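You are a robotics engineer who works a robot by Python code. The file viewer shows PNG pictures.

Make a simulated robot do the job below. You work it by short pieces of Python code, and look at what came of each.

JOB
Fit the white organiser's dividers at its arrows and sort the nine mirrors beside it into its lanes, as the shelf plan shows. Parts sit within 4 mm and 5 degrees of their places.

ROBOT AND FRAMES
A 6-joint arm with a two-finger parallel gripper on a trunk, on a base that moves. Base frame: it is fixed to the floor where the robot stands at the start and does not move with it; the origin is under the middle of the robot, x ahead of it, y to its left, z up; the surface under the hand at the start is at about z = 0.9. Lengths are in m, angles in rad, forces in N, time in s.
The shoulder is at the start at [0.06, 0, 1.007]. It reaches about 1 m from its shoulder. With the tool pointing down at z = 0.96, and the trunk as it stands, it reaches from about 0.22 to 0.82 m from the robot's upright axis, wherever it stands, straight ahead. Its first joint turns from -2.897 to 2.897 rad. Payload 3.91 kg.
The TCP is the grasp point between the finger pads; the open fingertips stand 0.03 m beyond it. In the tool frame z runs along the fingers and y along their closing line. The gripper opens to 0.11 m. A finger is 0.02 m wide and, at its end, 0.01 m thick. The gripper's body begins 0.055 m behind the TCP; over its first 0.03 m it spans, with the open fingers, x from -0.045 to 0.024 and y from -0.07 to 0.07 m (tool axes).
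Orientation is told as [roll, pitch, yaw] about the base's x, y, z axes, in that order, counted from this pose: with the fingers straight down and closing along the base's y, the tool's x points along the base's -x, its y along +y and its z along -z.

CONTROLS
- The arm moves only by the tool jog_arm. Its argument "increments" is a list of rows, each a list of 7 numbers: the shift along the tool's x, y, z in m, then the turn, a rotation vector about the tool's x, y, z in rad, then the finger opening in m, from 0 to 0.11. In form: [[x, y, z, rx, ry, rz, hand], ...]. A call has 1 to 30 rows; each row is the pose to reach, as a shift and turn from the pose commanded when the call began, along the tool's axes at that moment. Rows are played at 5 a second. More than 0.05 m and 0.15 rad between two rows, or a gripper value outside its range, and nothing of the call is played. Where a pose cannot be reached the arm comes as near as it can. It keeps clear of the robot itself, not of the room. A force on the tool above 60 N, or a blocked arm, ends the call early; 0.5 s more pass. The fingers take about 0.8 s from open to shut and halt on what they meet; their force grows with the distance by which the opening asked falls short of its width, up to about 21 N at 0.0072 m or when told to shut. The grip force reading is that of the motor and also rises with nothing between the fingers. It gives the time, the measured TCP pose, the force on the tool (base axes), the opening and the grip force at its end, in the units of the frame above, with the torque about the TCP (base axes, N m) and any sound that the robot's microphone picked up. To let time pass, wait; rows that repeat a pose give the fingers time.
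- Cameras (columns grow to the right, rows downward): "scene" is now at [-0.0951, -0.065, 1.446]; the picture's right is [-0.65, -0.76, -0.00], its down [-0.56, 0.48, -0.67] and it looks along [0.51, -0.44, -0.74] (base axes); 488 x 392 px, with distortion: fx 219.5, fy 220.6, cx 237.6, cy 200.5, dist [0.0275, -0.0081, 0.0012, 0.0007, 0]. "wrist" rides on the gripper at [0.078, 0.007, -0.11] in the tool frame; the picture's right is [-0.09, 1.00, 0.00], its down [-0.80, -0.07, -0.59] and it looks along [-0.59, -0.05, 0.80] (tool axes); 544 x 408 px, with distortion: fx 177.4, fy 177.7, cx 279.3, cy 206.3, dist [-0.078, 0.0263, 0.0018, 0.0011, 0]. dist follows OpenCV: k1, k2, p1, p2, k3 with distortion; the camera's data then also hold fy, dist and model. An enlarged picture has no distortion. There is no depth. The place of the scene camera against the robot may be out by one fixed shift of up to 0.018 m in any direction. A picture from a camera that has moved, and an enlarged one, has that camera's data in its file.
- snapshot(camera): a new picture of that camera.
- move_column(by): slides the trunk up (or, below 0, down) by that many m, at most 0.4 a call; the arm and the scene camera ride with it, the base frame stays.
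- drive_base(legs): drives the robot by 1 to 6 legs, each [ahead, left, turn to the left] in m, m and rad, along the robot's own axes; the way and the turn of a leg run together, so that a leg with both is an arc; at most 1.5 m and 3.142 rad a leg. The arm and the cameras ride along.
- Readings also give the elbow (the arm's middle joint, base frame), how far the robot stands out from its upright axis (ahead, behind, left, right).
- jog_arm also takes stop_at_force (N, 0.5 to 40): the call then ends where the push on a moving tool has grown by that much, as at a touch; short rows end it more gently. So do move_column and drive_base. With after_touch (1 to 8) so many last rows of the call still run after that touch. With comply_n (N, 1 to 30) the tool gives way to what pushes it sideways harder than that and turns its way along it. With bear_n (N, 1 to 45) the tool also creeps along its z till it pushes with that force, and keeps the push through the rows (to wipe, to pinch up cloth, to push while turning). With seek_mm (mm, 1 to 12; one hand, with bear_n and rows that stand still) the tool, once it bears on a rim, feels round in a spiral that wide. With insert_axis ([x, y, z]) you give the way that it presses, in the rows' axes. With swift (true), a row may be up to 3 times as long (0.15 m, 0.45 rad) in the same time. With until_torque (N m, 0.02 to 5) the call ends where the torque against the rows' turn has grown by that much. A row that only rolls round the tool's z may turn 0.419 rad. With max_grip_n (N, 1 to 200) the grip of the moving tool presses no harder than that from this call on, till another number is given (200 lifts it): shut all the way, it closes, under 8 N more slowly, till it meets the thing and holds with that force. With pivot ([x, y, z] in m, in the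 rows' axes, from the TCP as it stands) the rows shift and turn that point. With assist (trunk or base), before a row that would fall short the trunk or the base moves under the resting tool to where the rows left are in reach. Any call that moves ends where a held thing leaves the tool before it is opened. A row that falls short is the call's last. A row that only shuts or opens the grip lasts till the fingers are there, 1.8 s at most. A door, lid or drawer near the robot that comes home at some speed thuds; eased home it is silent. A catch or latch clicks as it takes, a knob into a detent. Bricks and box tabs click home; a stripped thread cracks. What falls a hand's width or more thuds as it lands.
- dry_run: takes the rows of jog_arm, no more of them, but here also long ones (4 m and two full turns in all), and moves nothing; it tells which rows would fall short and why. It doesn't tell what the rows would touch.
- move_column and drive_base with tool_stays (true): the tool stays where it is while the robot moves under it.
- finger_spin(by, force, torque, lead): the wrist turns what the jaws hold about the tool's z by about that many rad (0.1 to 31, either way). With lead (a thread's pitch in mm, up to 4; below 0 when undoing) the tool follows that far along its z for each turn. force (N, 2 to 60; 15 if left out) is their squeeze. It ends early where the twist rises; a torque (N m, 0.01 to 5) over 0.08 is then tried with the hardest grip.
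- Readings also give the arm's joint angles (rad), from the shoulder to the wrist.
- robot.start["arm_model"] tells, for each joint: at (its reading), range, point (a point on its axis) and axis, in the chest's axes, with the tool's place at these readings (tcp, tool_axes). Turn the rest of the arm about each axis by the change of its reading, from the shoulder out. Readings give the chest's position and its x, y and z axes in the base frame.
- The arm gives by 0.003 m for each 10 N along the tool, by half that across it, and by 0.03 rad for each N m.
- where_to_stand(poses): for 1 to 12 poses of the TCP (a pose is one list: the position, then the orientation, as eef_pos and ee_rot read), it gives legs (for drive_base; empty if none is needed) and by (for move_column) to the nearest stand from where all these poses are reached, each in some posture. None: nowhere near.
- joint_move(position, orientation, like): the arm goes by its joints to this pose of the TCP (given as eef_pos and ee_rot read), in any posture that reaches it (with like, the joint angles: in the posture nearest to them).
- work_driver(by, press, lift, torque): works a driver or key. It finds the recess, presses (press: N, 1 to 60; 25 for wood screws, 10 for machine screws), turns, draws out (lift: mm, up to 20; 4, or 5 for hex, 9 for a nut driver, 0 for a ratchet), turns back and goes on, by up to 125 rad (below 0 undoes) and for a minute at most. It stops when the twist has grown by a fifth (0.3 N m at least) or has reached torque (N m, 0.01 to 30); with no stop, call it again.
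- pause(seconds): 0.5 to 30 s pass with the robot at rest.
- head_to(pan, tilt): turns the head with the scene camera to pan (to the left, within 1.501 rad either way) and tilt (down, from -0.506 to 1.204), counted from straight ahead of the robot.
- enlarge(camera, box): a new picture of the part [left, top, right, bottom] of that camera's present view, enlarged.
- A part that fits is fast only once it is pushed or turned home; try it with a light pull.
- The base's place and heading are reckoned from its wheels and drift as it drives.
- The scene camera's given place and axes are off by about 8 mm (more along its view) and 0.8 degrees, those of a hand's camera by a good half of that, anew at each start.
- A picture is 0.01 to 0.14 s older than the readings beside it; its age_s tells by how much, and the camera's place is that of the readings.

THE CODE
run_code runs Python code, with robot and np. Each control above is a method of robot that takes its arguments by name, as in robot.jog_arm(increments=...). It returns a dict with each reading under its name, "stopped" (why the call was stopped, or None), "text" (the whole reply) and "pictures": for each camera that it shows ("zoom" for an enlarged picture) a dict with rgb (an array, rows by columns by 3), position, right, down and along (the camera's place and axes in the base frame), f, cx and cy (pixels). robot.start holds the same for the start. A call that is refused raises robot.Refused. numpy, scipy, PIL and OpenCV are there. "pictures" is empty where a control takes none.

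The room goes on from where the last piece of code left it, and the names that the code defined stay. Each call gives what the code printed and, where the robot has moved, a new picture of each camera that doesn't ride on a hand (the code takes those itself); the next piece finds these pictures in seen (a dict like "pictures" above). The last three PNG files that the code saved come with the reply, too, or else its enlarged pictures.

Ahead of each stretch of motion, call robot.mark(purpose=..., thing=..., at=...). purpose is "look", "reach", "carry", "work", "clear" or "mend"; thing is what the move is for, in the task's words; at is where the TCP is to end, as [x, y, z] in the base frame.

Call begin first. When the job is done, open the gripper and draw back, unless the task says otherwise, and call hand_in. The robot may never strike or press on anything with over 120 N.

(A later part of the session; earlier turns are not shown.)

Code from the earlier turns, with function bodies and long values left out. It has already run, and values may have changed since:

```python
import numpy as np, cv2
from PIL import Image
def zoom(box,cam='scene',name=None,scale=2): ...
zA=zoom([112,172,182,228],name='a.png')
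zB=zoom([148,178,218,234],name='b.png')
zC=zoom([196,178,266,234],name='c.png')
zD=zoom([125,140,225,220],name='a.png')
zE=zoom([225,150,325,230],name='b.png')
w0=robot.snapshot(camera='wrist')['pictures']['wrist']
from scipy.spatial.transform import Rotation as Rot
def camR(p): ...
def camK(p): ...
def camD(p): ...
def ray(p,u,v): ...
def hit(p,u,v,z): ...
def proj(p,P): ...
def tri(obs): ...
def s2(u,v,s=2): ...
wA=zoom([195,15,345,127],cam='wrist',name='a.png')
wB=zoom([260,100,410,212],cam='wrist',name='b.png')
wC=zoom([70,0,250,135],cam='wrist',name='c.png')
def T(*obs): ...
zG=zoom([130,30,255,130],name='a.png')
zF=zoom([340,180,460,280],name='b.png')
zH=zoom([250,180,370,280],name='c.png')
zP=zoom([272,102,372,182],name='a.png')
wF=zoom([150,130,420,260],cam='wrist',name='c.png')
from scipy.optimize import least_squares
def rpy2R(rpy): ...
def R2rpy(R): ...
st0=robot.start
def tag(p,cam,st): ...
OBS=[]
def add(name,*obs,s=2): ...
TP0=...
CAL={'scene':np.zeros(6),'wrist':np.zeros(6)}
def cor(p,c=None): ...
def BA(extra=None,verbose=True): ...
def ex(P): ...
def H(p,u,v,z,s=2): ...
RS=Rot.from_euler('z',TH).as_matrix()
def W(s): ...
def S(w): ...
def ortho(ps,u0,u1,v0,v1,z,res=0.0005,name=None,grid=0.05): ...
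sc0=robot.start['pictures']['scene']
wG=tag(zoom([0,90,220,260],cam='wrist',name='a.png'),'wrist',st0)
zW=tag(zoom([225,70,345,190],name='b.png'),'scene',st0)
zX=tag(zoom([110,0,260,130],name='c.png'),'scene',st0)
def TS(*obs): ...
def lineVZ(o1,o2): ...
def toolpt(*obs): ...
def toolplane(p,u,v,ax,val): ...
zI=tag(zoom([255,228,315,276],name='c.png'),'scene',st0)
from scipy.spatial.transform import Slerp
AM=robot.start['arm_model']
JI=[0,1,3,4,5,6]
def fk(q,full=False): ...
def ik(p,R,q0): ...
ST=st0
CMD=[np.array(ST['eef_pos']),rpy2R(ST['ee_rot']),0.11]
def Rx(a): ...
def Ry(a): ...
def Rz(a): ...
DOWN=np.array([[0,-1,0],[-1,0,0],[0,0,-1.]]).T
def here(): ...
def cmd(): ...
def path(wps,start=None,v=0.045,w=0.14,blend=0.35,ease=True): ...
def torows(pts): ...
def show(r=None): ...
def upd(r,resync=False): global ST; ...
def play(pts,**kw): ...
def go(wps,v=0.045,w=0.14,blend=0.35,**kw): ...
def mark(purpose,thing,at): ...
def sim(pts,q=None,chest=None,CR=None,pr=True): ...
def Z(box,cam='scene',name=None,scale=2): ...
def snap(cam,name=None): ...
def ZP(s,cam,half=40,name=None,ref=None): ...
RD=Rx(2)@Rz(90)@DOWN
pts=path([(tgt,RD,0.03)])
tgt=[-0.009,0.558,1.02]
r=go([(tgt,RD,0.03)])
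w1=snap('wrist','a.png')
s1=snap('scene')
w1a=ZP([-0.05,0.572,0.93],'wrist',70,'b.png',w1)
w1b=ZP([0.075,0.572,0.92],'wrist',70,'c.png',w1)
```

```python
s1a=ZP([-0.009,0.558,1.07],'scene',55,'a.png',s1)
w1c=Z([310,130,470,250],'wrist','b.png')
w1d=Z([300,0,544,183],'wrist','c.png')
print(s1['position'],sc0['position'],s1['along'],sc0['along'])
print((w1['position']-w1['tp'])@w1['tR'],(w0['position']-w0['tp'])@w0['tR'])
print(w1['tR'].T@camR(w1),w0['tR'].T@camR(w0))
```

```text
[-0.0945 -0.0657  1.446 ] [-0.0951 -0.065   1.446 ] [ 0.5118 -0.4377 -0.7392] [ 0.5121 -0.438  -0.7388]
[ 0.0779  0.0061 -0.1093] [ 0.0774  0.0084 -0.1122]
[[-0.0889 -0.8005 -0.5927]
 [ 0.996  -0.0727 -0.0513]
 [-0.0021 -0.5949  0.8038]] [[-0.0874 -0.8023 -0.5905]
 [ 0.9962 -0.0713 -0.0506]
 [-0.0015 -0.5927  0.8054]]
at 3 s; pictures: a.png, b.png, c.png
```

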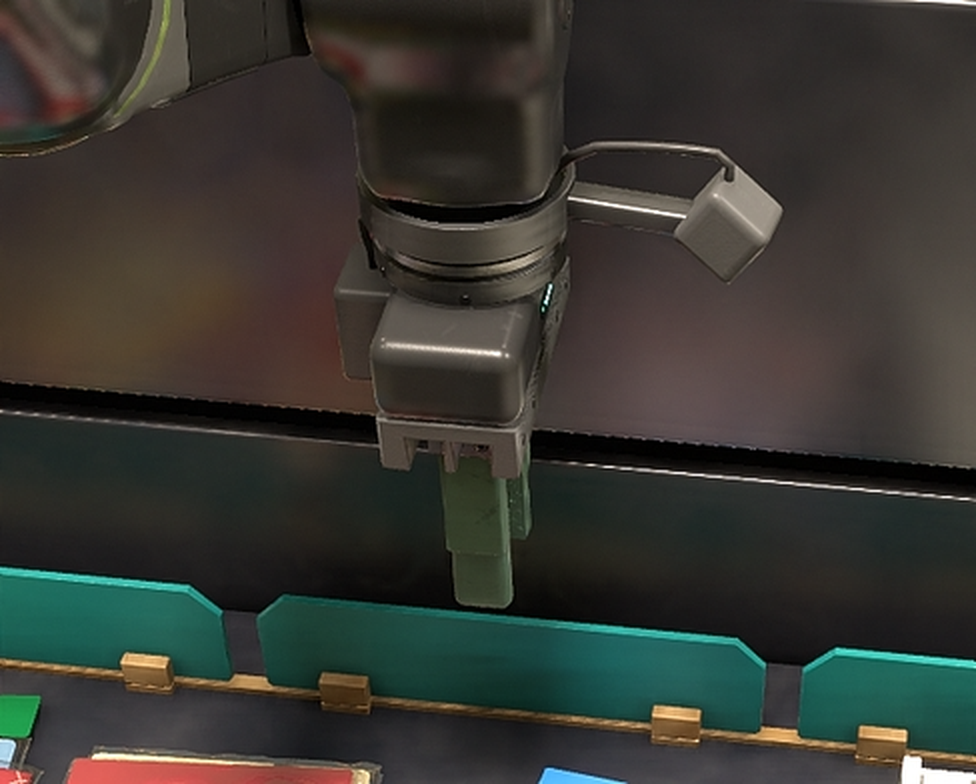

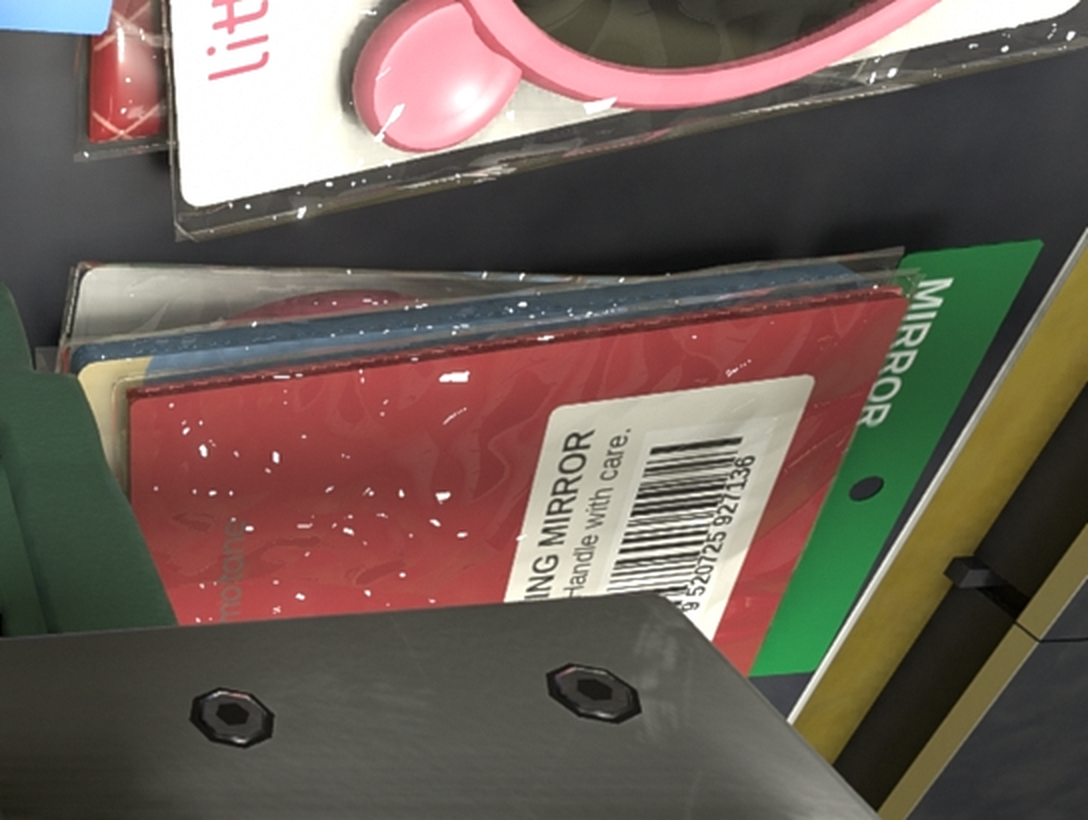

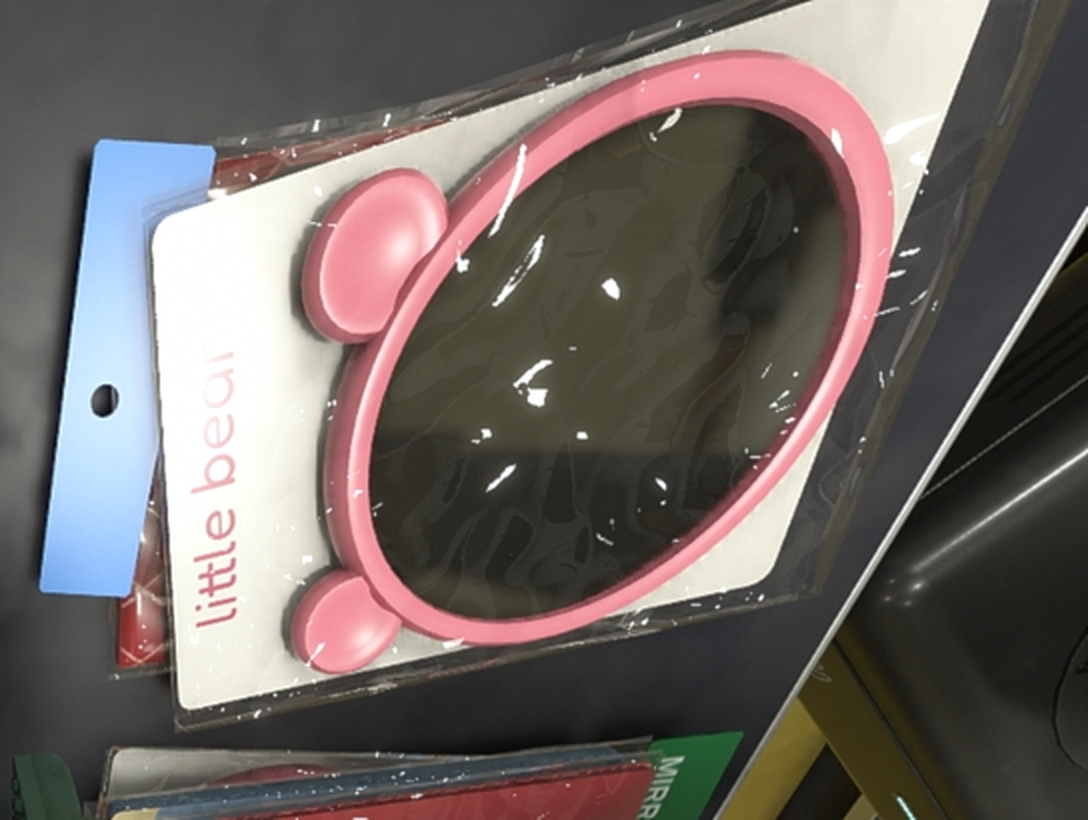

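```python
MP=np.array([0.078,0.007,-0.11]); MR=Rot.from_matrix([w1['tR'].T@camR(w1),w0['tR'].T@camR(w0)]).mean().as_matrix()
def toolfrom(w):
    R=camR(w)@MR.T; return np.array(w['position'])-R@MP,R
def retag(ps,w):
    for p in ps: p['tp'],p['tR']=toolfrom(w)
retag([zG,wF,zX],w0); retag([w1a,w1b,w1c,w1d,s1a,w1],w1)
add('holeC',(w1b,969,566),(w1d,104,400))
add('holeB',(w1c,866,488))
add('hdrC_R',(zC,735,204),(wA,152,650),(w1b,955,124),(w1d,96,139))
add('hdrC_L',(zC,399,136),(wC,1025,815),(w1d,39,592))
add('hdrB_R',(zB,659,767),(wA,892,477),(w1c,1044,239))
add('bearBL',(zC,227,216),(w1d,182,711),(w1c,183,210))
add('bearBR',(w1d,151,219)); add('bearFL',(w1d,767,581))
add('redBR',(w1c,130,400)); add('redFR',(w1c,908,292))
add('d2Rf',(zE,208,231),(w1b,504,314),(s1a,736,641))
add('d2Lf',(zD,682,282),(w1a,566,711),(s1a,285,599))
add('d2Rc',(zE,238,259),(w1b,500,184),(s1a,765,665))
def ex(P): return [(P['d3R'][2]-P['d3L'][2])/0.0005,(P['stop1R'][2]-P['stop1L'][2])/0.0005,(P['d2Rf'][2]-P['d2Lf'][2])/0.0003]
PT=BA(ex)
for n in PT:
    if n not in TP0: print(n,S(PT[n]))
print('tcp',S(toolfrom(w1)[0]))
print('shelf back',lineVZ((zE,258,255),(w1b,215,400)),lineVZ((zE,258,255),(w1a,255,230)))
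print('wall mid',lineVZ((zW,200,551),(w1,352,205)))
print('shelf front',lineVZ((zH,10,569),(wA,700,14)))
print('plan TL',TS((zP,136,72),(wG,143,291)))
print('tips',toolplane(w1a,444,298,2,0.03),toolplane(w1a,720,273,2,0.03))
```

```text
cost 19.384705971592116 93
{'scene': array([-0.0043,  0.0164, -0.0075,  0.0023, -0.007 , -0.0205]), 'wrist': array([-0.0028, -0.0006,  0.0051, -0.0024,  0.0032,  0.0009])}
[0.003  0.0017 0.003  0.0014 0.002  0.0016 0.002  0.0017 0.0026 0.0002 0.0006 0.001 ]
bearBL [ 0.3458 -0.3474  0.9186] [0.0005 0.0006 0.0012] [[0.8, 0.2], [-0.5, 0.4], [0.2, 0.2]]
bearBR [ 0.2764 -0.4333  0.917 ] [0.0006 0.0005 0.0012] [[0.0, -0.1], [-0.1, -3.0], [-0.1, 0.3]]
bearFL [ 0.2288 -0.2524  0.9171] [0.0008 0.0007 0.0009] [[0.1, 0.0], [0.2, 0.3], [0.1, -0.2]]
bearFR [ 0.1598 -0.3387  0.9166] [0.0008 0.0008 0.0012] [[-0.1, 0.0], [-0.1, -0.0]]
d2Lf [ 0.4582 -0.3553  0.9518] [0.0006 0.0006 0.0012] [[0.2, -0.4], [-0.0, -0.1], [-0.6, 0.4]]
d2Rc [ 0.3124 -0.4878  0.9399] [0.0005 0.0006 0.0015] [[-0.1, -0.5], [-0.0, -0.0], [0.0, 0.7]]
d2Rf [ 0.3212 -0.4798  0.9518] [0.0005 0.0005 0.0012] [[-0.4, -0.4], [0.0, -0.0], [0.5, 0.2]]
d3L [ 0.2931 -0.5076  0.9506] [0.0008 0.001  0.0015] [[-0.1, 0.2], [-0.2, 0.1]]
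d3R [ 0.155  -0.6328  0.9505] [0.001  0.0015 0.0015] [[-0.1, -0.1], [-0.0, -0.1]]
eye [ 0.4706 -0.1602  0.9249] [0.0013 0.0008 0.0017] [[-0.0, -0.0], [-0.1, -0.1]]
hdrB_R [ 0.2497 -0.212   0.9174] [0.0009 0.0007 0.0009] [[-1.0, -0.1], [-0.4, -0.3], [-0.0, -0.2]]
hdrC_L [ 0.3469 -0.4015  0.9117] [0.0006 0.0005 0.0013] [[0.1, -0.1], [0.3, -0.2], [-0.1, 0.0]]
hdrC_R [ 0.2735 -0.451   0.9119] [0.0006 0.0005 0.0012] [[-0.2, -0.1], [0.3, -0.3], [-0.1, -0.1], [0.0, 0.0]]
holeA1 [ 0.4051 -0.0954  0.9207] [0.0012 0.0008 0.0014] [[0.0, 0.0], [0.1, 0.1]]
holeA3 [ 0.5561 -0.2205  0.9018] [0.0018 0.0009 0.0022] [[0.0, 0.0], [0.1, 0.1]]
holeB [ 0.2976 -0.1782  0.9179] [0.0008 0.0006 0.001 ] [[-0.0, 0.1], [-0.2, 0.0], [-0.0, 0.3], [0.1, -0.0]]
holeC [ 0.3044 -0.4181  0.9121] [0.0005 0.0004 0.0012] [[0.1, -0.1], [0.1, 0.0], [0.2, -0.1], [-0.1, -0.0], [0.1, 0.1]]
planBL [ 0.2806 -0.5894  0.9426] [0.001  0.0016 0.002 ] [[0.2, -0.1], [0.3, -0.0]]
redBL [ 0.4524 -0.2523  0.9308] [0.0012 0.0007 0.0017] [[-0.0, -0.0], [-0.0, -0.0]]
redBR [ 0.3783 -0.3315  0.9306] [0.0005 0.0005 0.0012] [[0.3, 0.2], [0.0, 0.7], [0.1, 0.1]]
redFL [ 0.346  -0.1542  0.9316] [0.001  0.0007 0.0014] [[0.2, 0.0], [0.4, 0.3]]
redFR [ 0.2733 -0.234   0.9302] [0.0008 0.0006 0.0009] [[0.1, 0.1], [-0.1, 0.2], [0.1, 0.0]]
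stop1L [ 0.203  -0.4904  0.9319] [0.0008 0.001  0.0014] [[-0.3, -0.0], [-0.2, -0.1]]
stop1R [ 0.1583 -0.5306  0.932 ] [0.0009 0.0012 0.0014] [[-0.2, 0.3], [-0.3, 0.1]]
t_mm [-0.0099 -0.0563  0.0301] [0.0003 0.0004 0.0006] [[0.0, -1.1]]
t_mp [ 0.0099 -0.0563  0.03  ] [0.0003 0.0004 0.0006] [[-0.2, -0.0], [0.3, -0.2]]
t_pm [-0.0099  0.0563  0.0301] [0.0004 0.0004 0.0006] [[-0.3, -0.1]]
t_pp [0.0099 0.0563 0.03  ] [0.0004 0.0004 0.0006] [[-0.3, -0.0], [-0.1, -0.1]]
t_s1 [ 0.0238  0.046  -0.0644] [0.0006 0.0004 0.0008] [[-0.0, -0.0], [-0.0, 0.0]]
t_s2 [ 0.0238  0.0253 -0.0645] [0.0006 0.0003 0.0009] [[0.1, 0.1], [0.1, 0.0]]
t_s3 [ 0.0238 -0.0253 -0.0645] [0.0007 0.0003 0.0009] [[0.0, 0.1], [0.0, 0.0]]
t_s4 [ 0.0238 -0.046  -0.0644] [0.0006 0.0004 0.0008] [[0.2, -0.0], [0.0, -0.0]]
wallBL [ 0.2386 -0.4978  0.938 ] [0.0008 0.0011 0.0017] [[-0.0, 0.0], [-0.0, -0.0]]
bearBL [-0.023   0.4897  0.9186]
bearBR [0.0861 0.5067 0.917 ]
bearFL [-0.      0.3407  0.9171]
bearFR [0.1091 0.3583 0.9166]
d2Lf [-0.1009  0.5709  0.9518]
d2Rc [0.0961 0.5712 0.9399]
d2Rf [0.0842 0.5712 0.9518]
d3L [0.1237 0.5729 0.9506]
d3R [0.31   0.573  0.9505]
eye [-0.2411  0.4348  0.9249]
hdrB_R [-0.0427  0.3247  0.9174]
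hdrC_L [0.0126 0.5305 0.9117]
hdrC_R [0.1002 0.5179 0.9119]
holeA1 [-0.2361  0.3427  0.9207]
holeA3 [-0.264   0.5369  0.9018]
holeB [-0.1008  0.3319  0.9179]
holeC [0.0552 0.5143 0.9121]
planBL [0.1879 0.6252 0.9426]
redBL [-0.1658  0.4907  0.9308]
redBR [-0.0577  0.4996  0.9306]
redFL [-0.1529  0.3466  0.9316]
redFR [-0.0453  0.3569  0.9302]
stop1L [0.1789 0.4997 0.9319]
stop1R [0.239  0.4994 0.932 ]
wallBL [0.1575 0.5291 0.938 ]
tcp [-0.0097  0.557   1.0213]
shelf back [0.6217 0.8976] [0.6241 0.8956]
wall mid [0.6324 0.9854]
shelf front [0.2931 0.8971]
plan TL (array([0.1866, 0.6212, 1.1669]), array([0.1, 0.1]))
tips [ 0.0099 -0.0157  0.03  ] [0.01   0.0157 0.03  ]
at 3 s; pictures: none, as the robot has not moved
```

```python
for k in ('t_mp','t_mm','t_pp','t_pm'): TP0[k][1]=np.sign(TP0[k][1])*0.056
OBS[:]=[o for o in OBS if not(o[0]=='bearBR' and o[1] is wA)]
def sync():
    w=snap('wrist'); CMD[0],CMD[1]=toolfrom(w); return w
def true():
    p,R=toolfrom(snap('wrist')); return S(p),RS.T@R
sync()
RD=Rx(3)@Rz(90)@DOWN
r=go([([-0.0083,0.570,0.992],RD,0.03),([-0.0083,0.5714,0.962],RD,0.03)],v=0.02,stop_at_force=5)
w2=snap('wrist'); print(true()[0])
w2a=ZP([-0.0,0.572,0.95],'wrist',70,'b.png',w2)
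```

```text
t 5.4 stop None S [-0.008   0.5703  0.962 ] dcmd mm [ 0.3 -1.1  0. ] deg [-0.36  0.06 -0.19] F [-0.4  0.3 -0.5] T [-0.05 -0.02 -0.02] w 0.0296 0.0 q [0.778, 0.651, 0.0, 1.401, -0.003, 1.04, -1.511] chest [0.0004, 0.0002, 1.0062]
    ["joints allow a turn about the tool's z of: [4.538, -1.396]"]
[-0.0096  0.5711  0.9625]
at 5 s; pictures: scene, b.png
```

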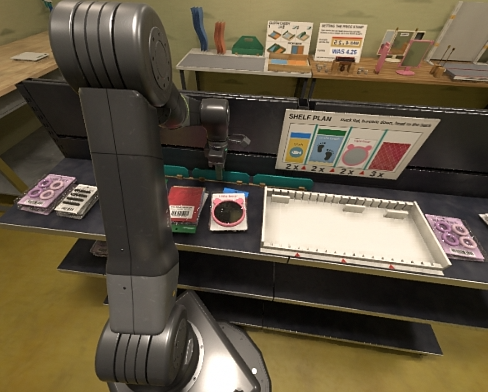

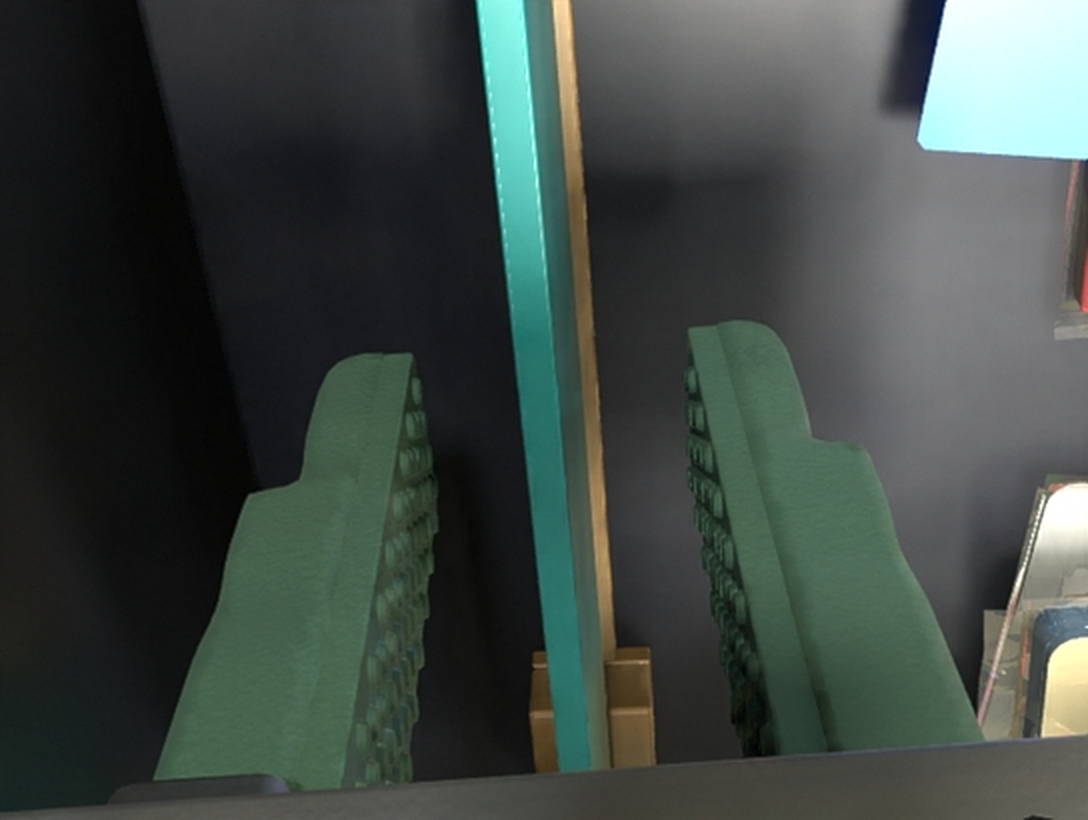

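```python
retag([w2a],w2)
print([toolplane(w2a,u,v,2,0.0107) for u,v in ((477,5),(525,5),(555,760),(589,760))])
p,R=cmd()
r=play([(p,R,0.0)])
mark('carry','divider to the right arrow',[0.51,0.425,0.96])
r=go([(p+[0,0,0.02],R,0.0)],v=0.01,stop_at_force=12)
s2_=snap('scene'); z_=ZP([-0.009,0.57,0.95],'scene',55,'a.png',s2_)
```

```text
[array([ 0.0499, -0.0028,  0.0107]), array([0.0495, 0.0012, 0.0107]), array([-0.0365, -0.0037,  0.0107]), array([-0.0369,  0.0005,  0.0107])]
t 6.2 stop None S [-0.0072  0.5704  0.9628] dcmd mm [ 1.1 -1.   0.8] deg [-0.02  0.23 -0.19] F [ 0.1 -0.9 -0.3] T [-0.08  0.07 -0.06] w 0.0033 21.2 q [0.778, 0.649, 0.0, 1.407, -0.002, 1.033, -1.511] chest [0.0002, 0.0004, 1.0062]
    ['mean force: [-0.46, 0.38, 0.11]', "joints allow a turn about the tool's z of: [4.538, -1.396]"]
t 7.7 stop None S [-0.0101  0.5703  0.9834] dcmd mm [-1.8 -1.1  1.4] deg [0.15 0.   0.04] F [0.4 0.2 0.6] T [-0.04 -0.    0.  ] w 0.0033 21.2 q [0.777, 0.621, 0.0, 1.386, -0.002, 1.08, -1.511] chest [0.0003, 0.0002, 1.0062]
    ["joints allow a turn about the tool's z of: [4.538, -1.396]"]
at 8 s; pictures: scene, a.png
```

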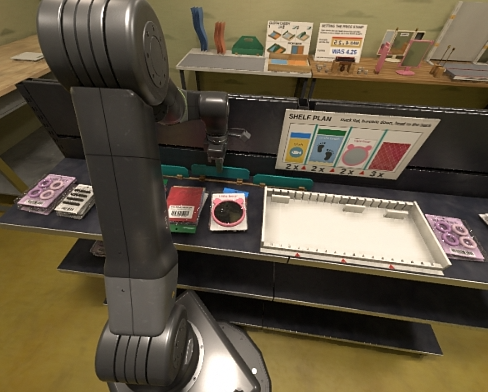

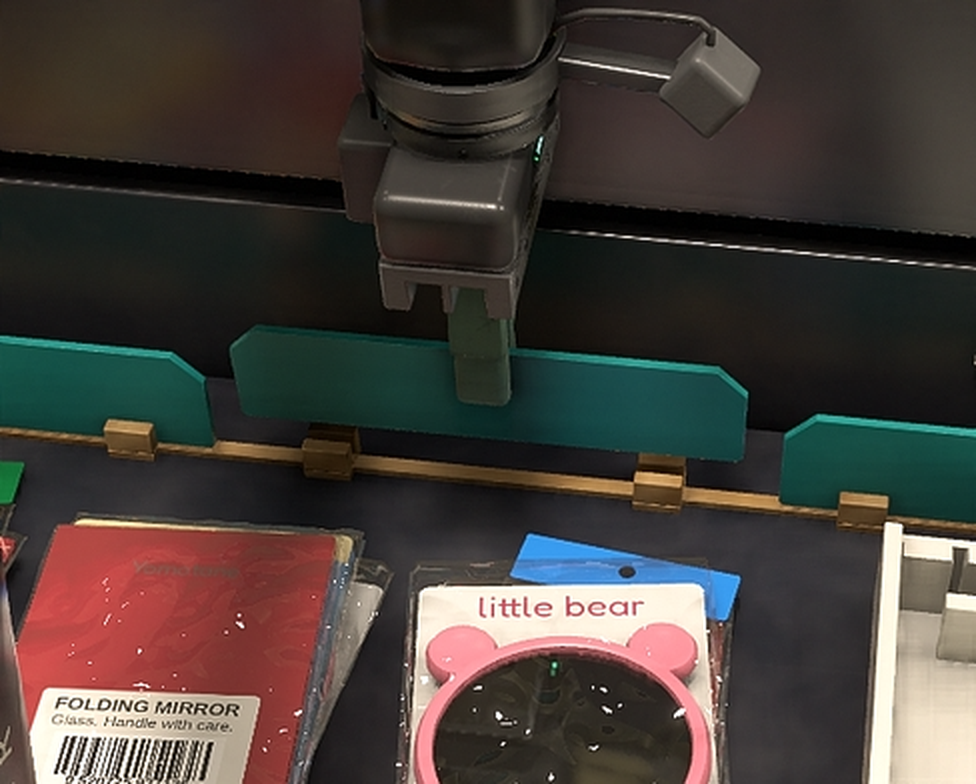

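```python
def HS(p,u,v,z): return S(H(p,u,v,z))
print('arrows',HS(zH,390,568,0.899),HS(zH,747,610,0.899),HS(zF,417,657,0.899))
print('back slots',HS(zH,378,90,0.932),HS(zH,675,120,0.932),HS(zF,284,150,0.932))
print('front slots',HS(zI,693,336,0.913),HS(zF,422,625,0.913))
pts=path([([0.0,0.54,1.04],RD,0),([0.2,0.44,1.06],Rz(45)@DOWN,0),([0.50,0.42,1.04],DOWN,0),([0.511,0.42,1.008],DOWN,0,0.5)]); sim(pts)
print(robot.dry_run(increments=torows(pts))['text'])
r=play(pts)
w3=snap('wrist','a.png'); s3=snap('scene'); print(true())
s3a=ZP([0.511,0.42,0.95],'scene',65,'b.png',s3)
```

```text
arrows [0.2589 0.3105 0.899 ] [0.386  0.3102 0.899 ] [0.5122 0.3096 0.899 ]
back slots [0.2592 0.5247 0.932 ] [0.3851 0.524  0.932 ] [0.5111 0.5239 0.932 ]
front slots [0.2573 0.315  0.913 ] [0.5083 0.3142 0.913 ]
n 17 min [ 0.78  0.43  0.73 -0.    1.12 -1.52  0.  ] max [ 1.71  0.94  1.46  0.    1.5  -0.87  0.  ] step [0.08 0.08 0.13 0.   0.06 0.06 0.  ]
every row is in reach
t 12.2 stop None S [0.5107 0.42   1.0108] dcmd mm [-0.3  0.   2.8] deg [-0.    0.06  0.09] F [ 0.3 -0.8 -1.1] T [ 0.03  0.   -0.02] w 0.0033 20.6 q [1.707, 0.929, 0.0, 0.749, 0.0, 1.464, -0.874] chest [-0.0011, -0.0039, 1.0073]
    ["joints allow a turn about the tool's z of: [3.84, -2.094]"]
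(array([0.5114, 0.4203, 1.0112]), array([[ 0.    , -1.    ,  0.0016],
       [-1.    , -0.    , -0.0017],
       [ 0.0017, -0.0016, -1.    ]]))
at 12 s; pictures: scene, a.png, b.png
```

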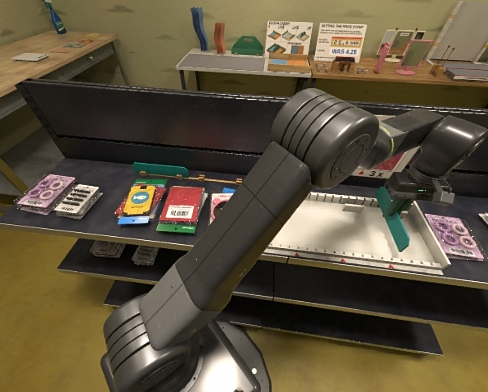

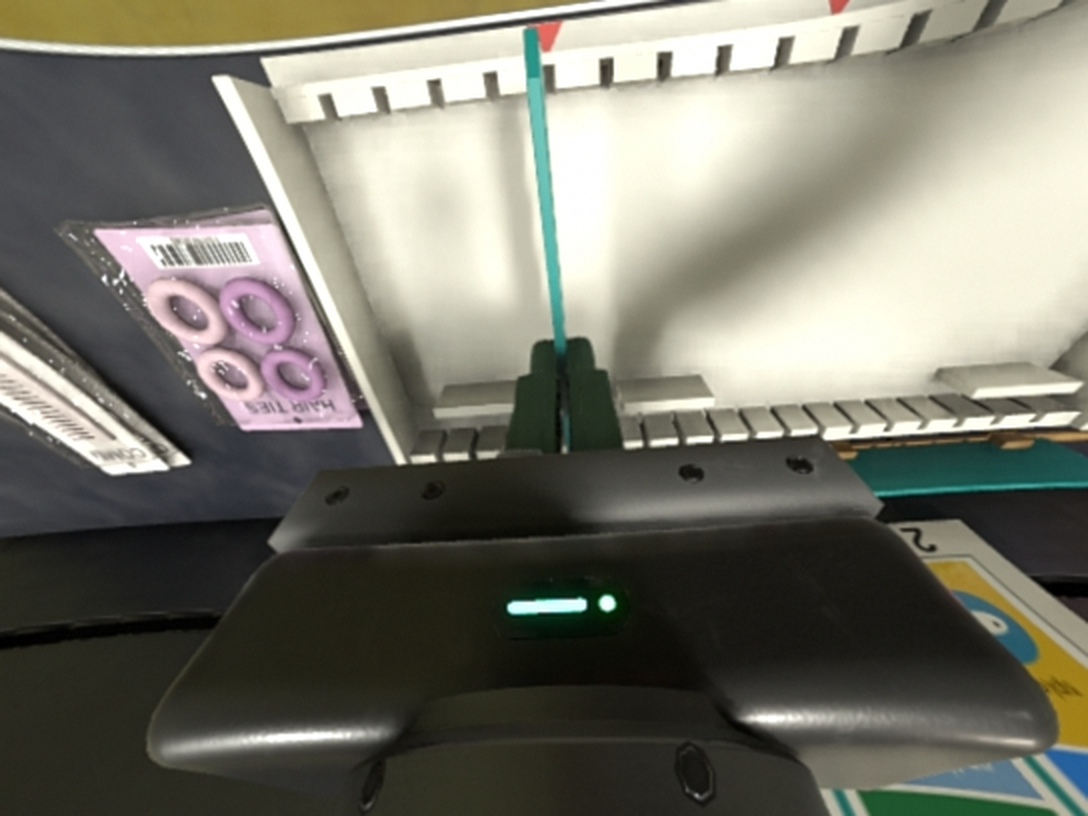

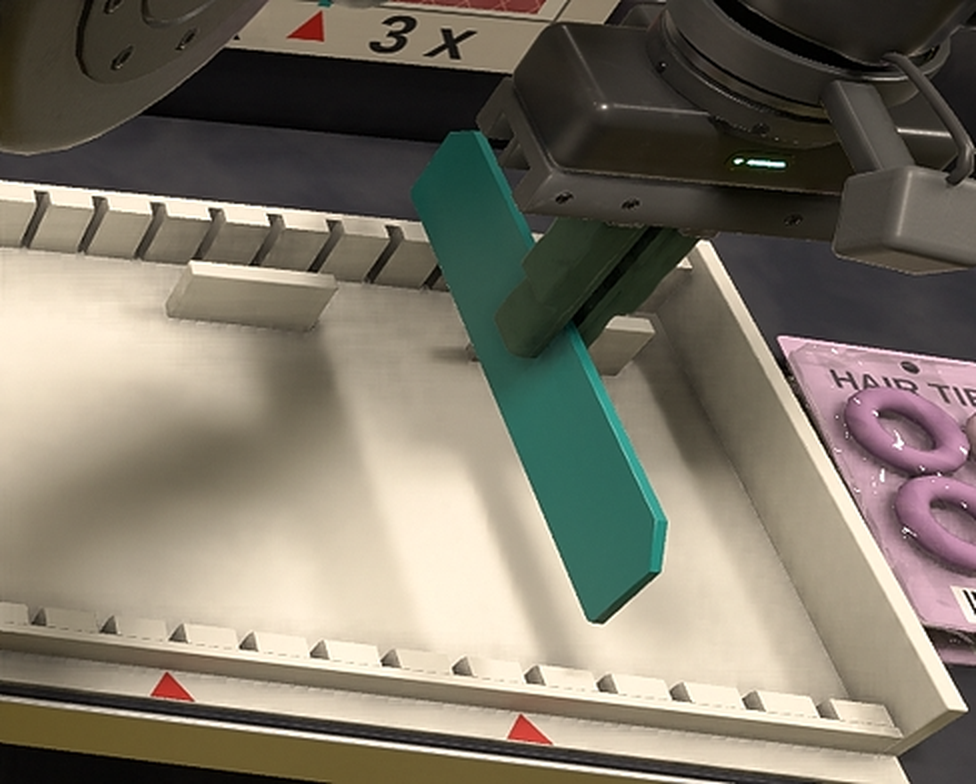

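```python
w3a=Z([215,0,335,90],'wrist','a.png'); w3b=Z([200,160,370,240],'wrist','b.png'); w3c=Z([370,140,544,260],'wrist','c.png')
retag([w3,w3a,w3b,w3c,s3a],w3)
```

```text
at 12 s; pictures: a.png, b.png, c.png
```

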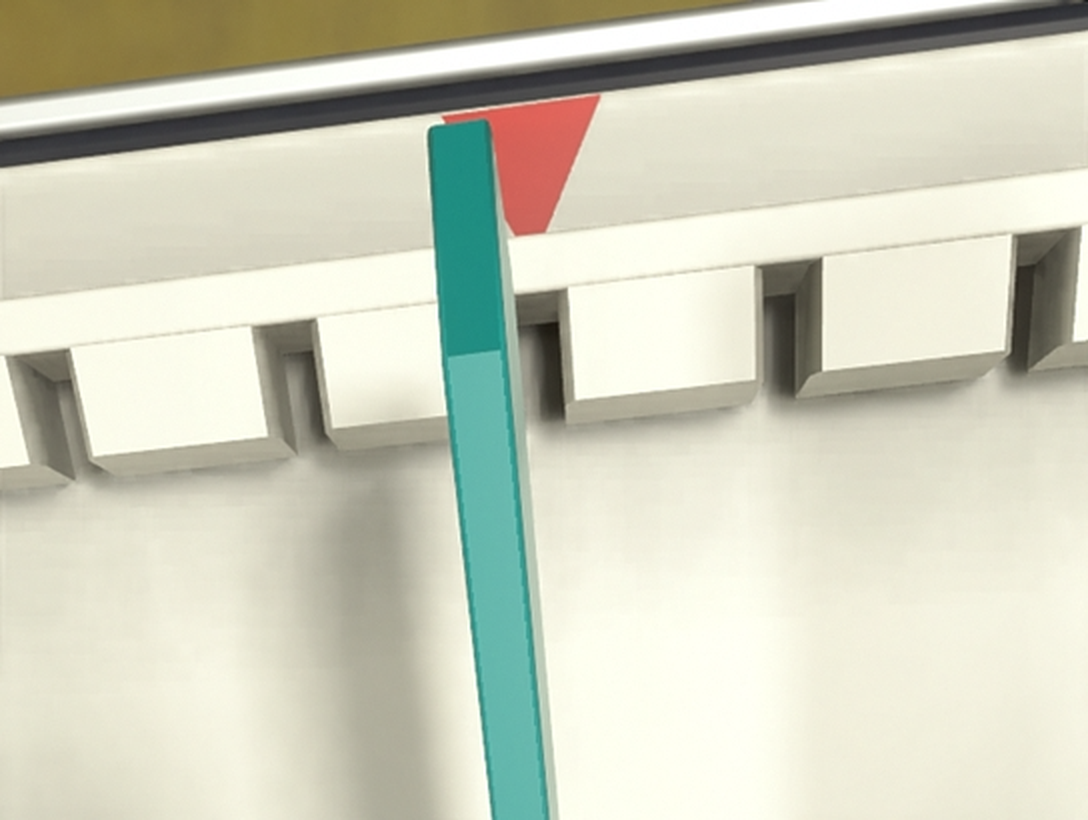

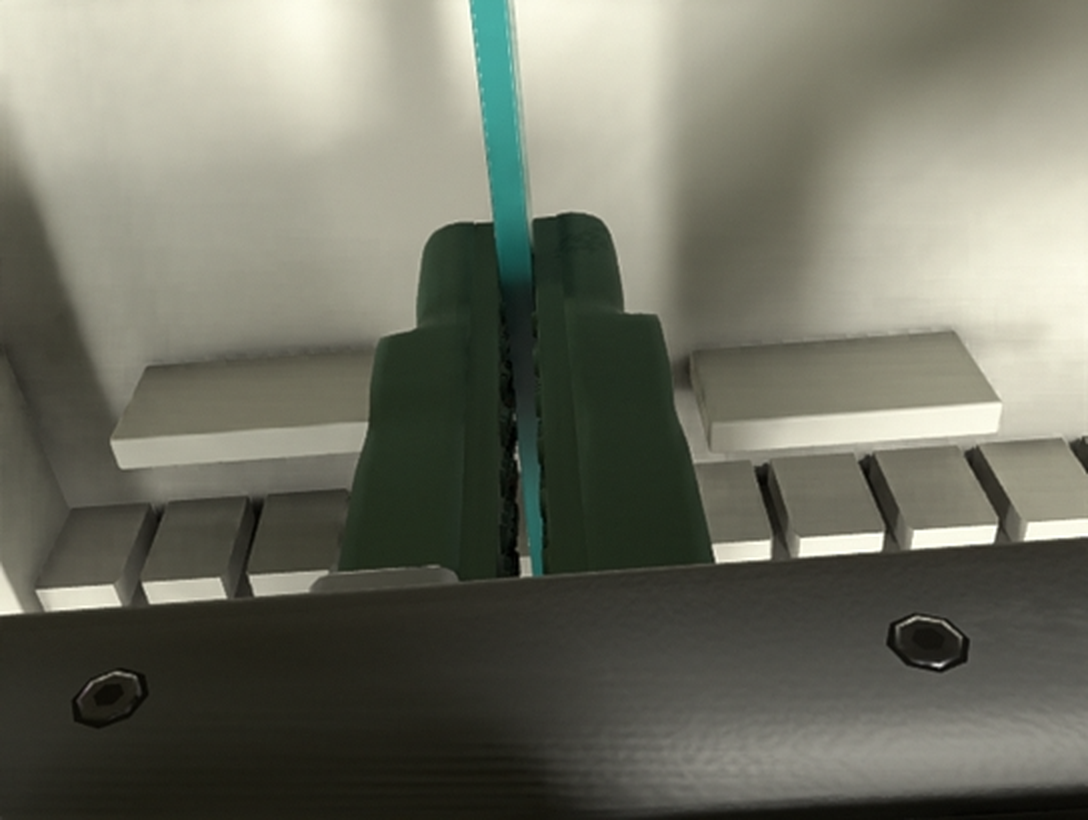

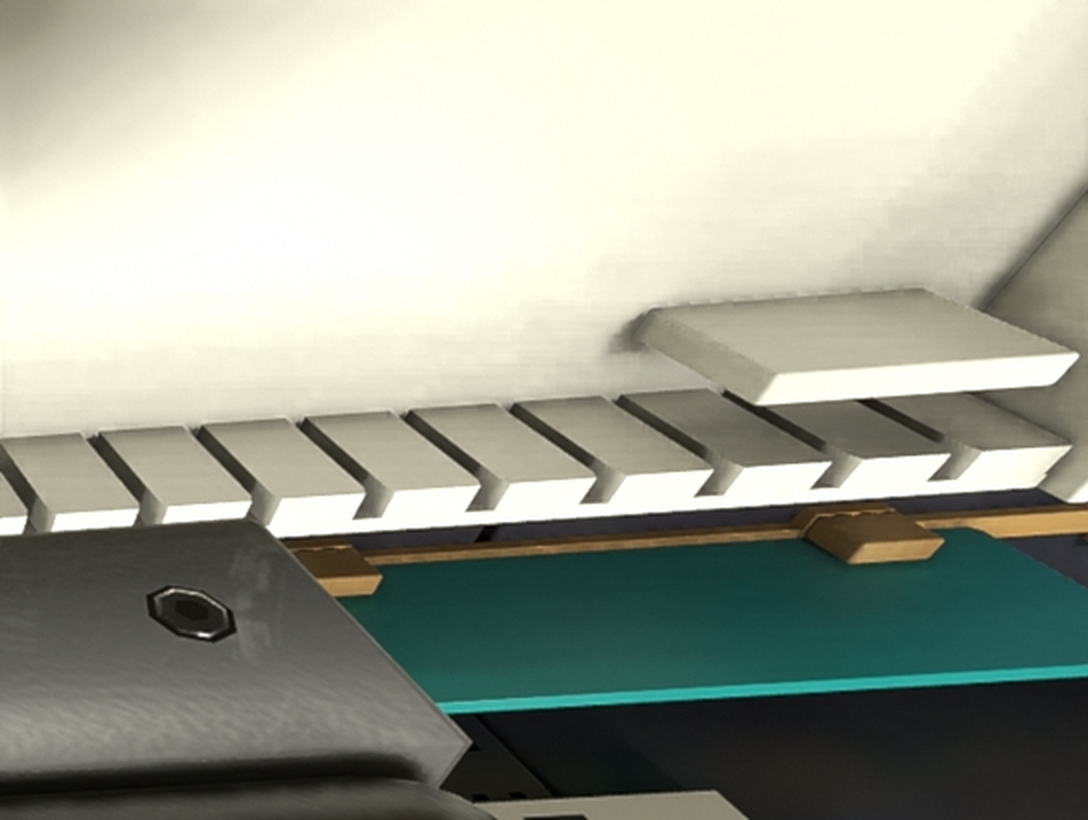

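```python
s3b=Z([370,225,430,273],'scene','a.png'); s3c=Z([345,178,405,226],'scene','b.png'); retag([s3b,s3c],w3)
print(S(s3['position']),S(sc0['position']),s3['along'],sc0['along'])
```

```text
[ 0.117  -0.0149  1.4458] [ 0.1141 -0.0157  1.446 ] [ 0.513  -0.4367 -0.739 ] [ 0.5121 -0.438  -0.7388]
at 12 s; pictures: a.png, b.png
```

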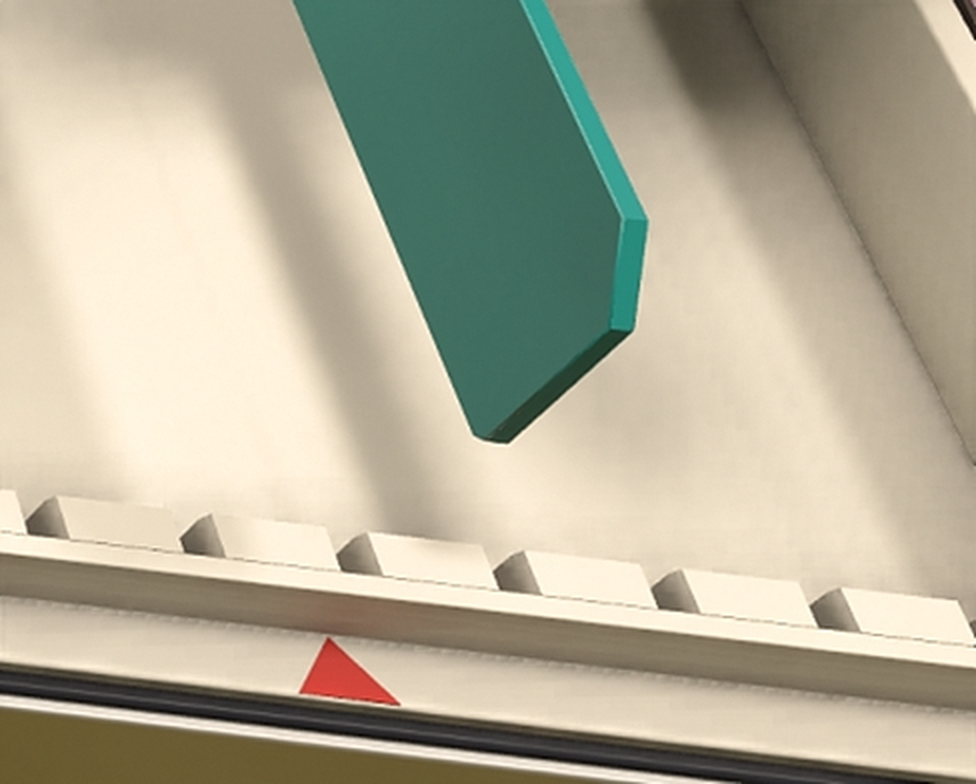

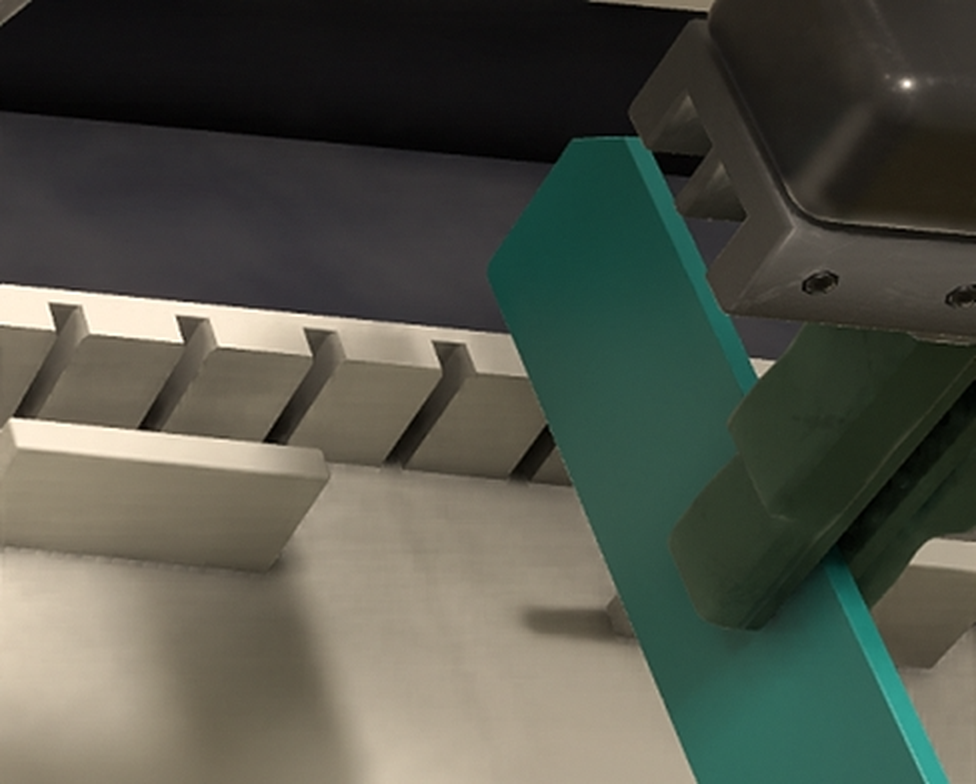

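```python
add('stop1R',(w3c,757,405)); add('stop1L',(w3c,1055,384))
add('stop3Rf',(w3b,708,423),(s3c,330,477),(zF,226,214)); add('stop3Lf',(w3b,1001,401),(s3c,16,446),(zF,73,198))
add('stop3Rb',(w3b,691,352),(s3c,271,570))
add('stop4Rf',(w3b,111,438),(zF,557,263),(s3a,655,334))
add('ar3L',(w3a,600,95),(s3b,299,693),(zF,403,682)); add('ar3R',(w3a,442,116),(s3b,401,705),(zF,451,689))
add('f13Ro',(w3a,567,288),(s3b,339,571)); add('f13Ri',(w3a,575,401),(s3b,327,526)); add('f13Lo',(w3a,755,266),(s3b,223,557)); add('f13Li',(w3a,756,380),(s3b,213,513))
add('f14Ro',(w3a,314,319),(s3b,498,590)); add('f15Lo',(w3a,252,326),(s3b,540,595)); add('f15Ro',(w3a,69,349),(s3b,657,609)); add('f15Li',(w3a,268,436),(s3b,525,550))
add('t_s1',(s3c,820,282)); add('t_s2',(s3a,630,205)); add('t_s3',(s3a,794,220))
add('dvTop',(w3a,500,350),(s3b,623,218)); add('dvCh',(w3a,490,120),(s3b,610,328))
add('b11Rf',(w3b,790,537),(s3c,182,344)); add('b11Lf',(w3b,886,530),(s3c,88,334))
def BA(extra=None,verbose=True):
    names=sorted({o[0] for o in OBS})
    names=[n for n in names if n in TP0 or len({tuple(o[1]['position']) for o in OBS if o[0]==n})>1]
    X0=[TP0[n] if n in TP0 else tri([(cor(o[1]),o[2],o[3]) for o in OBS if o[0]==n])[0] for n in names]
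    obs=[o for o in OBS if o[0] in names]; poses=sorted({tuple(o[1]['position']) for o in obs}); NP=len(poses)*6
    pics={id(o[1]):o[1] for o in obs}; grp={k:[o for o in obs if id(o[1])==k] for k in pics}
    def f(x,det=False):
        c={'scene':x[:6],'wrist':x[6:12]}; nz=dict(zip(poses,x[12:12+NP].reshape(-1,6))); P=dict(zip(names,x[12+NP:].reshape(-1,3))); r=[]; D=[]
        for k,p in pics.items():
            q=cor(p,c[p['cam']]+nz[tuple(p['position'])]*(0 if p is wF else 1))
            X=np.array([P[o[0]] if o[0] not in TP0 else p['tp']+p['tR']@P[o[0]] for o in grp[k]])
            d=np.linalg.norm(X-q['position'],axis=1); e=proj(q,X)-[o[2:] for o in grp[k]]
            sig=np.hypot(0.8,0.0002*p['f']/d); r+=list((e/sig[:,None]).ravel())
            if det: D+=[(o[0],p['cam'],ee*dd/p['f']*1000) for o,ee,dd in zip(grp[k],e,d)]
        r+=list(x[:3]/0.012)+list(x[3:6]/0.015)+list(x[6:9]/0.007)+list(x[9:12]/0.005)+list((x[12:12+NP].reshape(-1,6)/[.001,.001,.001,.0005,.0005,.0005]).ravel())
        for n in ('t_mp','t_mm','t_pp','t_pm'): r+=list((P[n]-TP0[n])/0.0007)
        m=np.array([1,-1,1])
        for a,b in (('t_s1','t_s4'),('t_s2','t_s3'),('t_mp','t_pp'),('t_mm','t_pm')): r+=list((P[a]-P[b]*m)/0.0002)
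        r+=list((P['t_mp']-P['t_mm']*[-1,1,1])/0.0004)
        if extra: r+=extra(P)
        return (P,D) if det else np.array(r)
    x0=np.r_[CAL['scene'],CAL['wrist'],np.zeros(NP),np.ravel(X0)]
    s=least_squares(f,x0,x_scale=0.002,loss='soft_l1',max_nfev=12)
    CAL['scene']=s.x[:6];CAL['wrist']=s.x[6:12]
    P,D=f(s.x,True); sd=np.sqrt(np.diag(np.linalg.inv(s.jac.T@s.jac)))
    print('cost',s.cost,len(s.fun)-len(s.x)); print(CAL); print(sd[:12]); print(s.x[12:12+NP].reshape(-1,6))
    if verbose:
        for i,n in enumerate(names): print(n,S(P[n]) if n not in TP0 else P[n],np.round(max(np.abs(d[2]).max() for d in D if d[0]==n),1))
    return P
def ex(P):
    r=[]
    for g in (['d3R','d3L','d2Rf','d2Lf'],['stop1R','stop1L','stop3Rf','stop3Lf','stop4Rf'],['f13Ro','f13Ri','f13Lo','f13Li','f14Ro','f15Lo','f15Ro','f15Li']):
        z=np.array([P[n][2] for n in g]); r+=list((z-z.mean())/0.0002)
    return r
import time; t0=time.time(); PT=BA(ex); print(time.time()-t0)
```

```text
cost 21.02193912666928 143
{'scene': array([-0.0041,  0.0179, -0.0068,  0.0013, -0.0068, -0.0203]), 'wrist': array([-0.002 , -0.002 ,  0.0057, -0.0023,  0.0034,  0.001 ])}
[0.0023 0.0018 0.0014 0.0012 0.0014 0.001  0.0022 0.0017 0.0012 0.0002 0.0005 0.0007]
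[[-0.0001 -0.0001 -0.0004  0.0001  0.      0.0001]
 [ 0.0002  0.0001 -0.0002 -0.     -0.0001  0.0001]
 [ 0.0002  0.      0.0002  0.     -0.     -0.    ]
 [-0.0004 -0.      0.      0.      0.0001 -0.    ]
 [-0.0003 -0.0001  0.0005  0.0001  0.0002  0.    ]
 [ 0.0001  0.0003 -0.     -0.     -0.     -0.0003]]
ar3L [0.5001 0.2951 0.9044] 0.5
ar3R [0.5161 0.295  0.9044] 0.2
b11Lf [0.4374 0.5143 0.9338] 0.0
b11Rf [0.4578 0.5172 0.9306] 0.0
bearBL [-0.0228  0.4897  0.9188] 0.8
bearBR [0.0864 0.5065 0.9172] 0.1
bearFL [-0.0001  0.3408  0.9173] 0.3
bearFR [0.109  0.3582 0.9169] 0.1
d2Lf [-0.1008  0.5711  0.9516] 0.7
d2Rc [0.0963 0.5712 0.9398] 0.3
d2Rf [0.0845 0.5712 0.9515] 0.5
d3L [0.1238 0.5723 0.9515] 0.2
d3R [0.3099 0.5722 0.9515] 0.3
dvCh [0.5095 0.3151 0.989 ] 0.4
dvTop [0.5098 0.327  1.0007] 0.2
eye [-0.2409  0.4353  0.925 ] 0.1
f13Li [0.4866 0.3189 0.9182] 0.4
f13Lo [0.4863 0.3108 0.9181] 0.2
f13Ri [0.505  0.3187 0.9182] 0.3
f13Ro [0.5047 0.3106 0.9181] 0.3
f14Ro [0.53   0.3104 0.9181] 0.4
f15Li [0.5367 0.3184 0.9182] 0.2
f15Lo [0.5364 0.3103 0.9182] 0.1
f15Ro [0.555  0.3102 0.9182] 0.3
hdrB_R [-0.0427  0.3249  0.9176] 0.9
hdrC_L [0.0128 0.5305 0.912 ] 0.3
hdrC_R [0.1004 0.5178 0.9121] 0.3
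holeA1 [-0.2361  0.3432  0.9208] 0.1
holeA3 [-0.2636  0.5373  0.902 ] 0.1
holeB [-0.1008  0.3322  0.918 ] 0.3
holeC [0.0554 0.5142 0.9123] 0.2
planBL [0.1882 0.6248 0.943 ] 0.3
redBL [-0.1655  0.491   0.9309] 0.0
redBR [-0.0575  0.4997  0.9308] 0.6
redFL [-0.1529  0.347   0.9317] 0.3
redFR [-0.0453  0.3571  0.9304] 0.2
stop1L [0.1788 0.4992 0.9328] 0.3
stop1R [0.2387 0.4988 0.9329] 0.5
stop3Lf [0.4171 0.4823 0.9328] 1.0
stop3Rb [0.477  0.4814 0.9051] 0.1
stop3Rf [0.477  0.4822 0.9328] 0.3
stop4Rf [0.6022 0.4738 0.9329] 0.3
t_mm [-0.0099 -0.0563  0.0301] 1.1
t_mp [ 0.0099 -0.0563  0.03  ] 0.3
t_pm [-0.0099  0.0563  0.0301] 0.2
t_pp [0.0099 0.0563 0.0299] 0.2
t_s1 [ 0.0237  0.046  -0.0644] 0.1
t_s2 [ 0.0236  0.0253 -0.0644] 0.2
t_s3 [ 0.0236 -0.0253 -0.0644] 0.1
t_s4 [ 0.0237 -0.046  -0.0644] 0.2
wallBL [0.1577 0.5289 0.9383] 0.0
3.548837900161743
at 12 s; pictures: none, as the robot has not moved
```

```python
print('back slots',[HS(s3c,u,v,0.9329) for u,v in ((66,304),(192,317),(319,329),(448,342))])
print('back slots wrist',[HS(w3c,u,v,0.9329) for u,v in ((149,525),(365,518),(479,510),(593,502),(708,495),(826,487),(940,479))])
print('div top edge',[HS(w3a,u,v,1.0006) for u,v in ((447,356),(500,350),(493,815),(551,815))],[HS(w3b,u,v,1.0006) for u,v in ((496,250),(530,250))])
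print('div back top',HS(s3c,625,138,1.0004), HS(s3b,623,218,1.0007))
def HU(p,u,v,ax,val):
    q=cor(p); d=S(ray(q,*s2(u,v))); o=S(q['position']); return o+d*(val-o[ax])/d[ax]
print('div bottom',HU(s3c,488,272,0,0.5097),HU(s3b,472,432,0,0.5097),HU(s3c,625,138,0,0.5097))
```

```text
back slots [array([0.4352, 0.5228, 0.9329]), array([0.46  , 0.5225, 0.9329]), array([0.485 , 0.5225, 0.9329]), array([0.5102, 0.5223, 0.9329])]
back slots wrist [array([0.3582, 0.5214, 0.9329]), array([0.3089, 0.524 , 0.9329]), array([0.2837, 0.524 , 0.9329]), array([0.2587, 0.524 , 0.9329]), array([0.2336, 0.5244, 0.9329]), array([0.2083, 0.5245, 0.9329]), array([0.1841, 0.5245, 0.9329])]
div top edge [array([0.5131, 0.3268, 1.0006]), array([0.5099, 0.3269, 1.0006]), array([0.5133, 0.3497, 1.0006]), array([0.5093, 0.3501, 1.0006])] [array([0.5135, 0.4052, 1.0006]), array([0.5094, 0.4056, 1.0006])]
div back top [0.5086 0.5115 1.0004] [0.5095 0.3267 1.0007]
div bottom [0.5097 0.5237 0.9518] [0.5097 0.3173 0.9527] [0.5097 0.513  0.9991]
at 12 s; pictures: none, as the robot has not moved
```

```python
p,R=cmd(); R2=Rz(-0.6)@R
mark('carry','divider into the right arrow slot',[0.509,0.4165,0.9645])
r=go([(p+[-0.0024,-0.003,-0.01],R2,0),(p+[-0.0024,-0.003,-0.048],R2,0)],v=0.005,stop_at_force=5)
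w4=snap('wrist'); print(true())
w4a=Z([190,0,350,120],'wrist','a.png'); s4a=Z([335,180,455,276],'scene','b.png')
```

```text
t 14.0 stop stopped in row 6: the force on the tool changed by as much as was asked; the commanded pose now lies on the row's line, as far along as the tool got S [0.5077 0.417  0.9899] dcmd mm [0. 0. 0.] deg [0. 0. 0.] F [ 0.6 -1.  -0.7] T [-0.06  0.01  0.  ] w 0.0033 20.7 q [1.709, 0.934, 0.0, 0.794, -0.002, 1.417, -0.866] chest [-0.0012, -0.0039, 1.0072]
    ["joints allow a turn about the tool's z of: [3.84, -2.094]", "stopped in row 6: the force on the tool changed by as much as was asked; the commanded pose now lies on the row's line, as far along as the tool got"]
(array([0.5082, 0.4178, 0.9898]), array([[-0.0078, -1.    , -0.0013],
       [-1.    ,  0.0078, -0.0026],
       [ 0.0026,  0.0013, -1.    ]]))
at 14 s; pictures: scene, a.png, b.png
```

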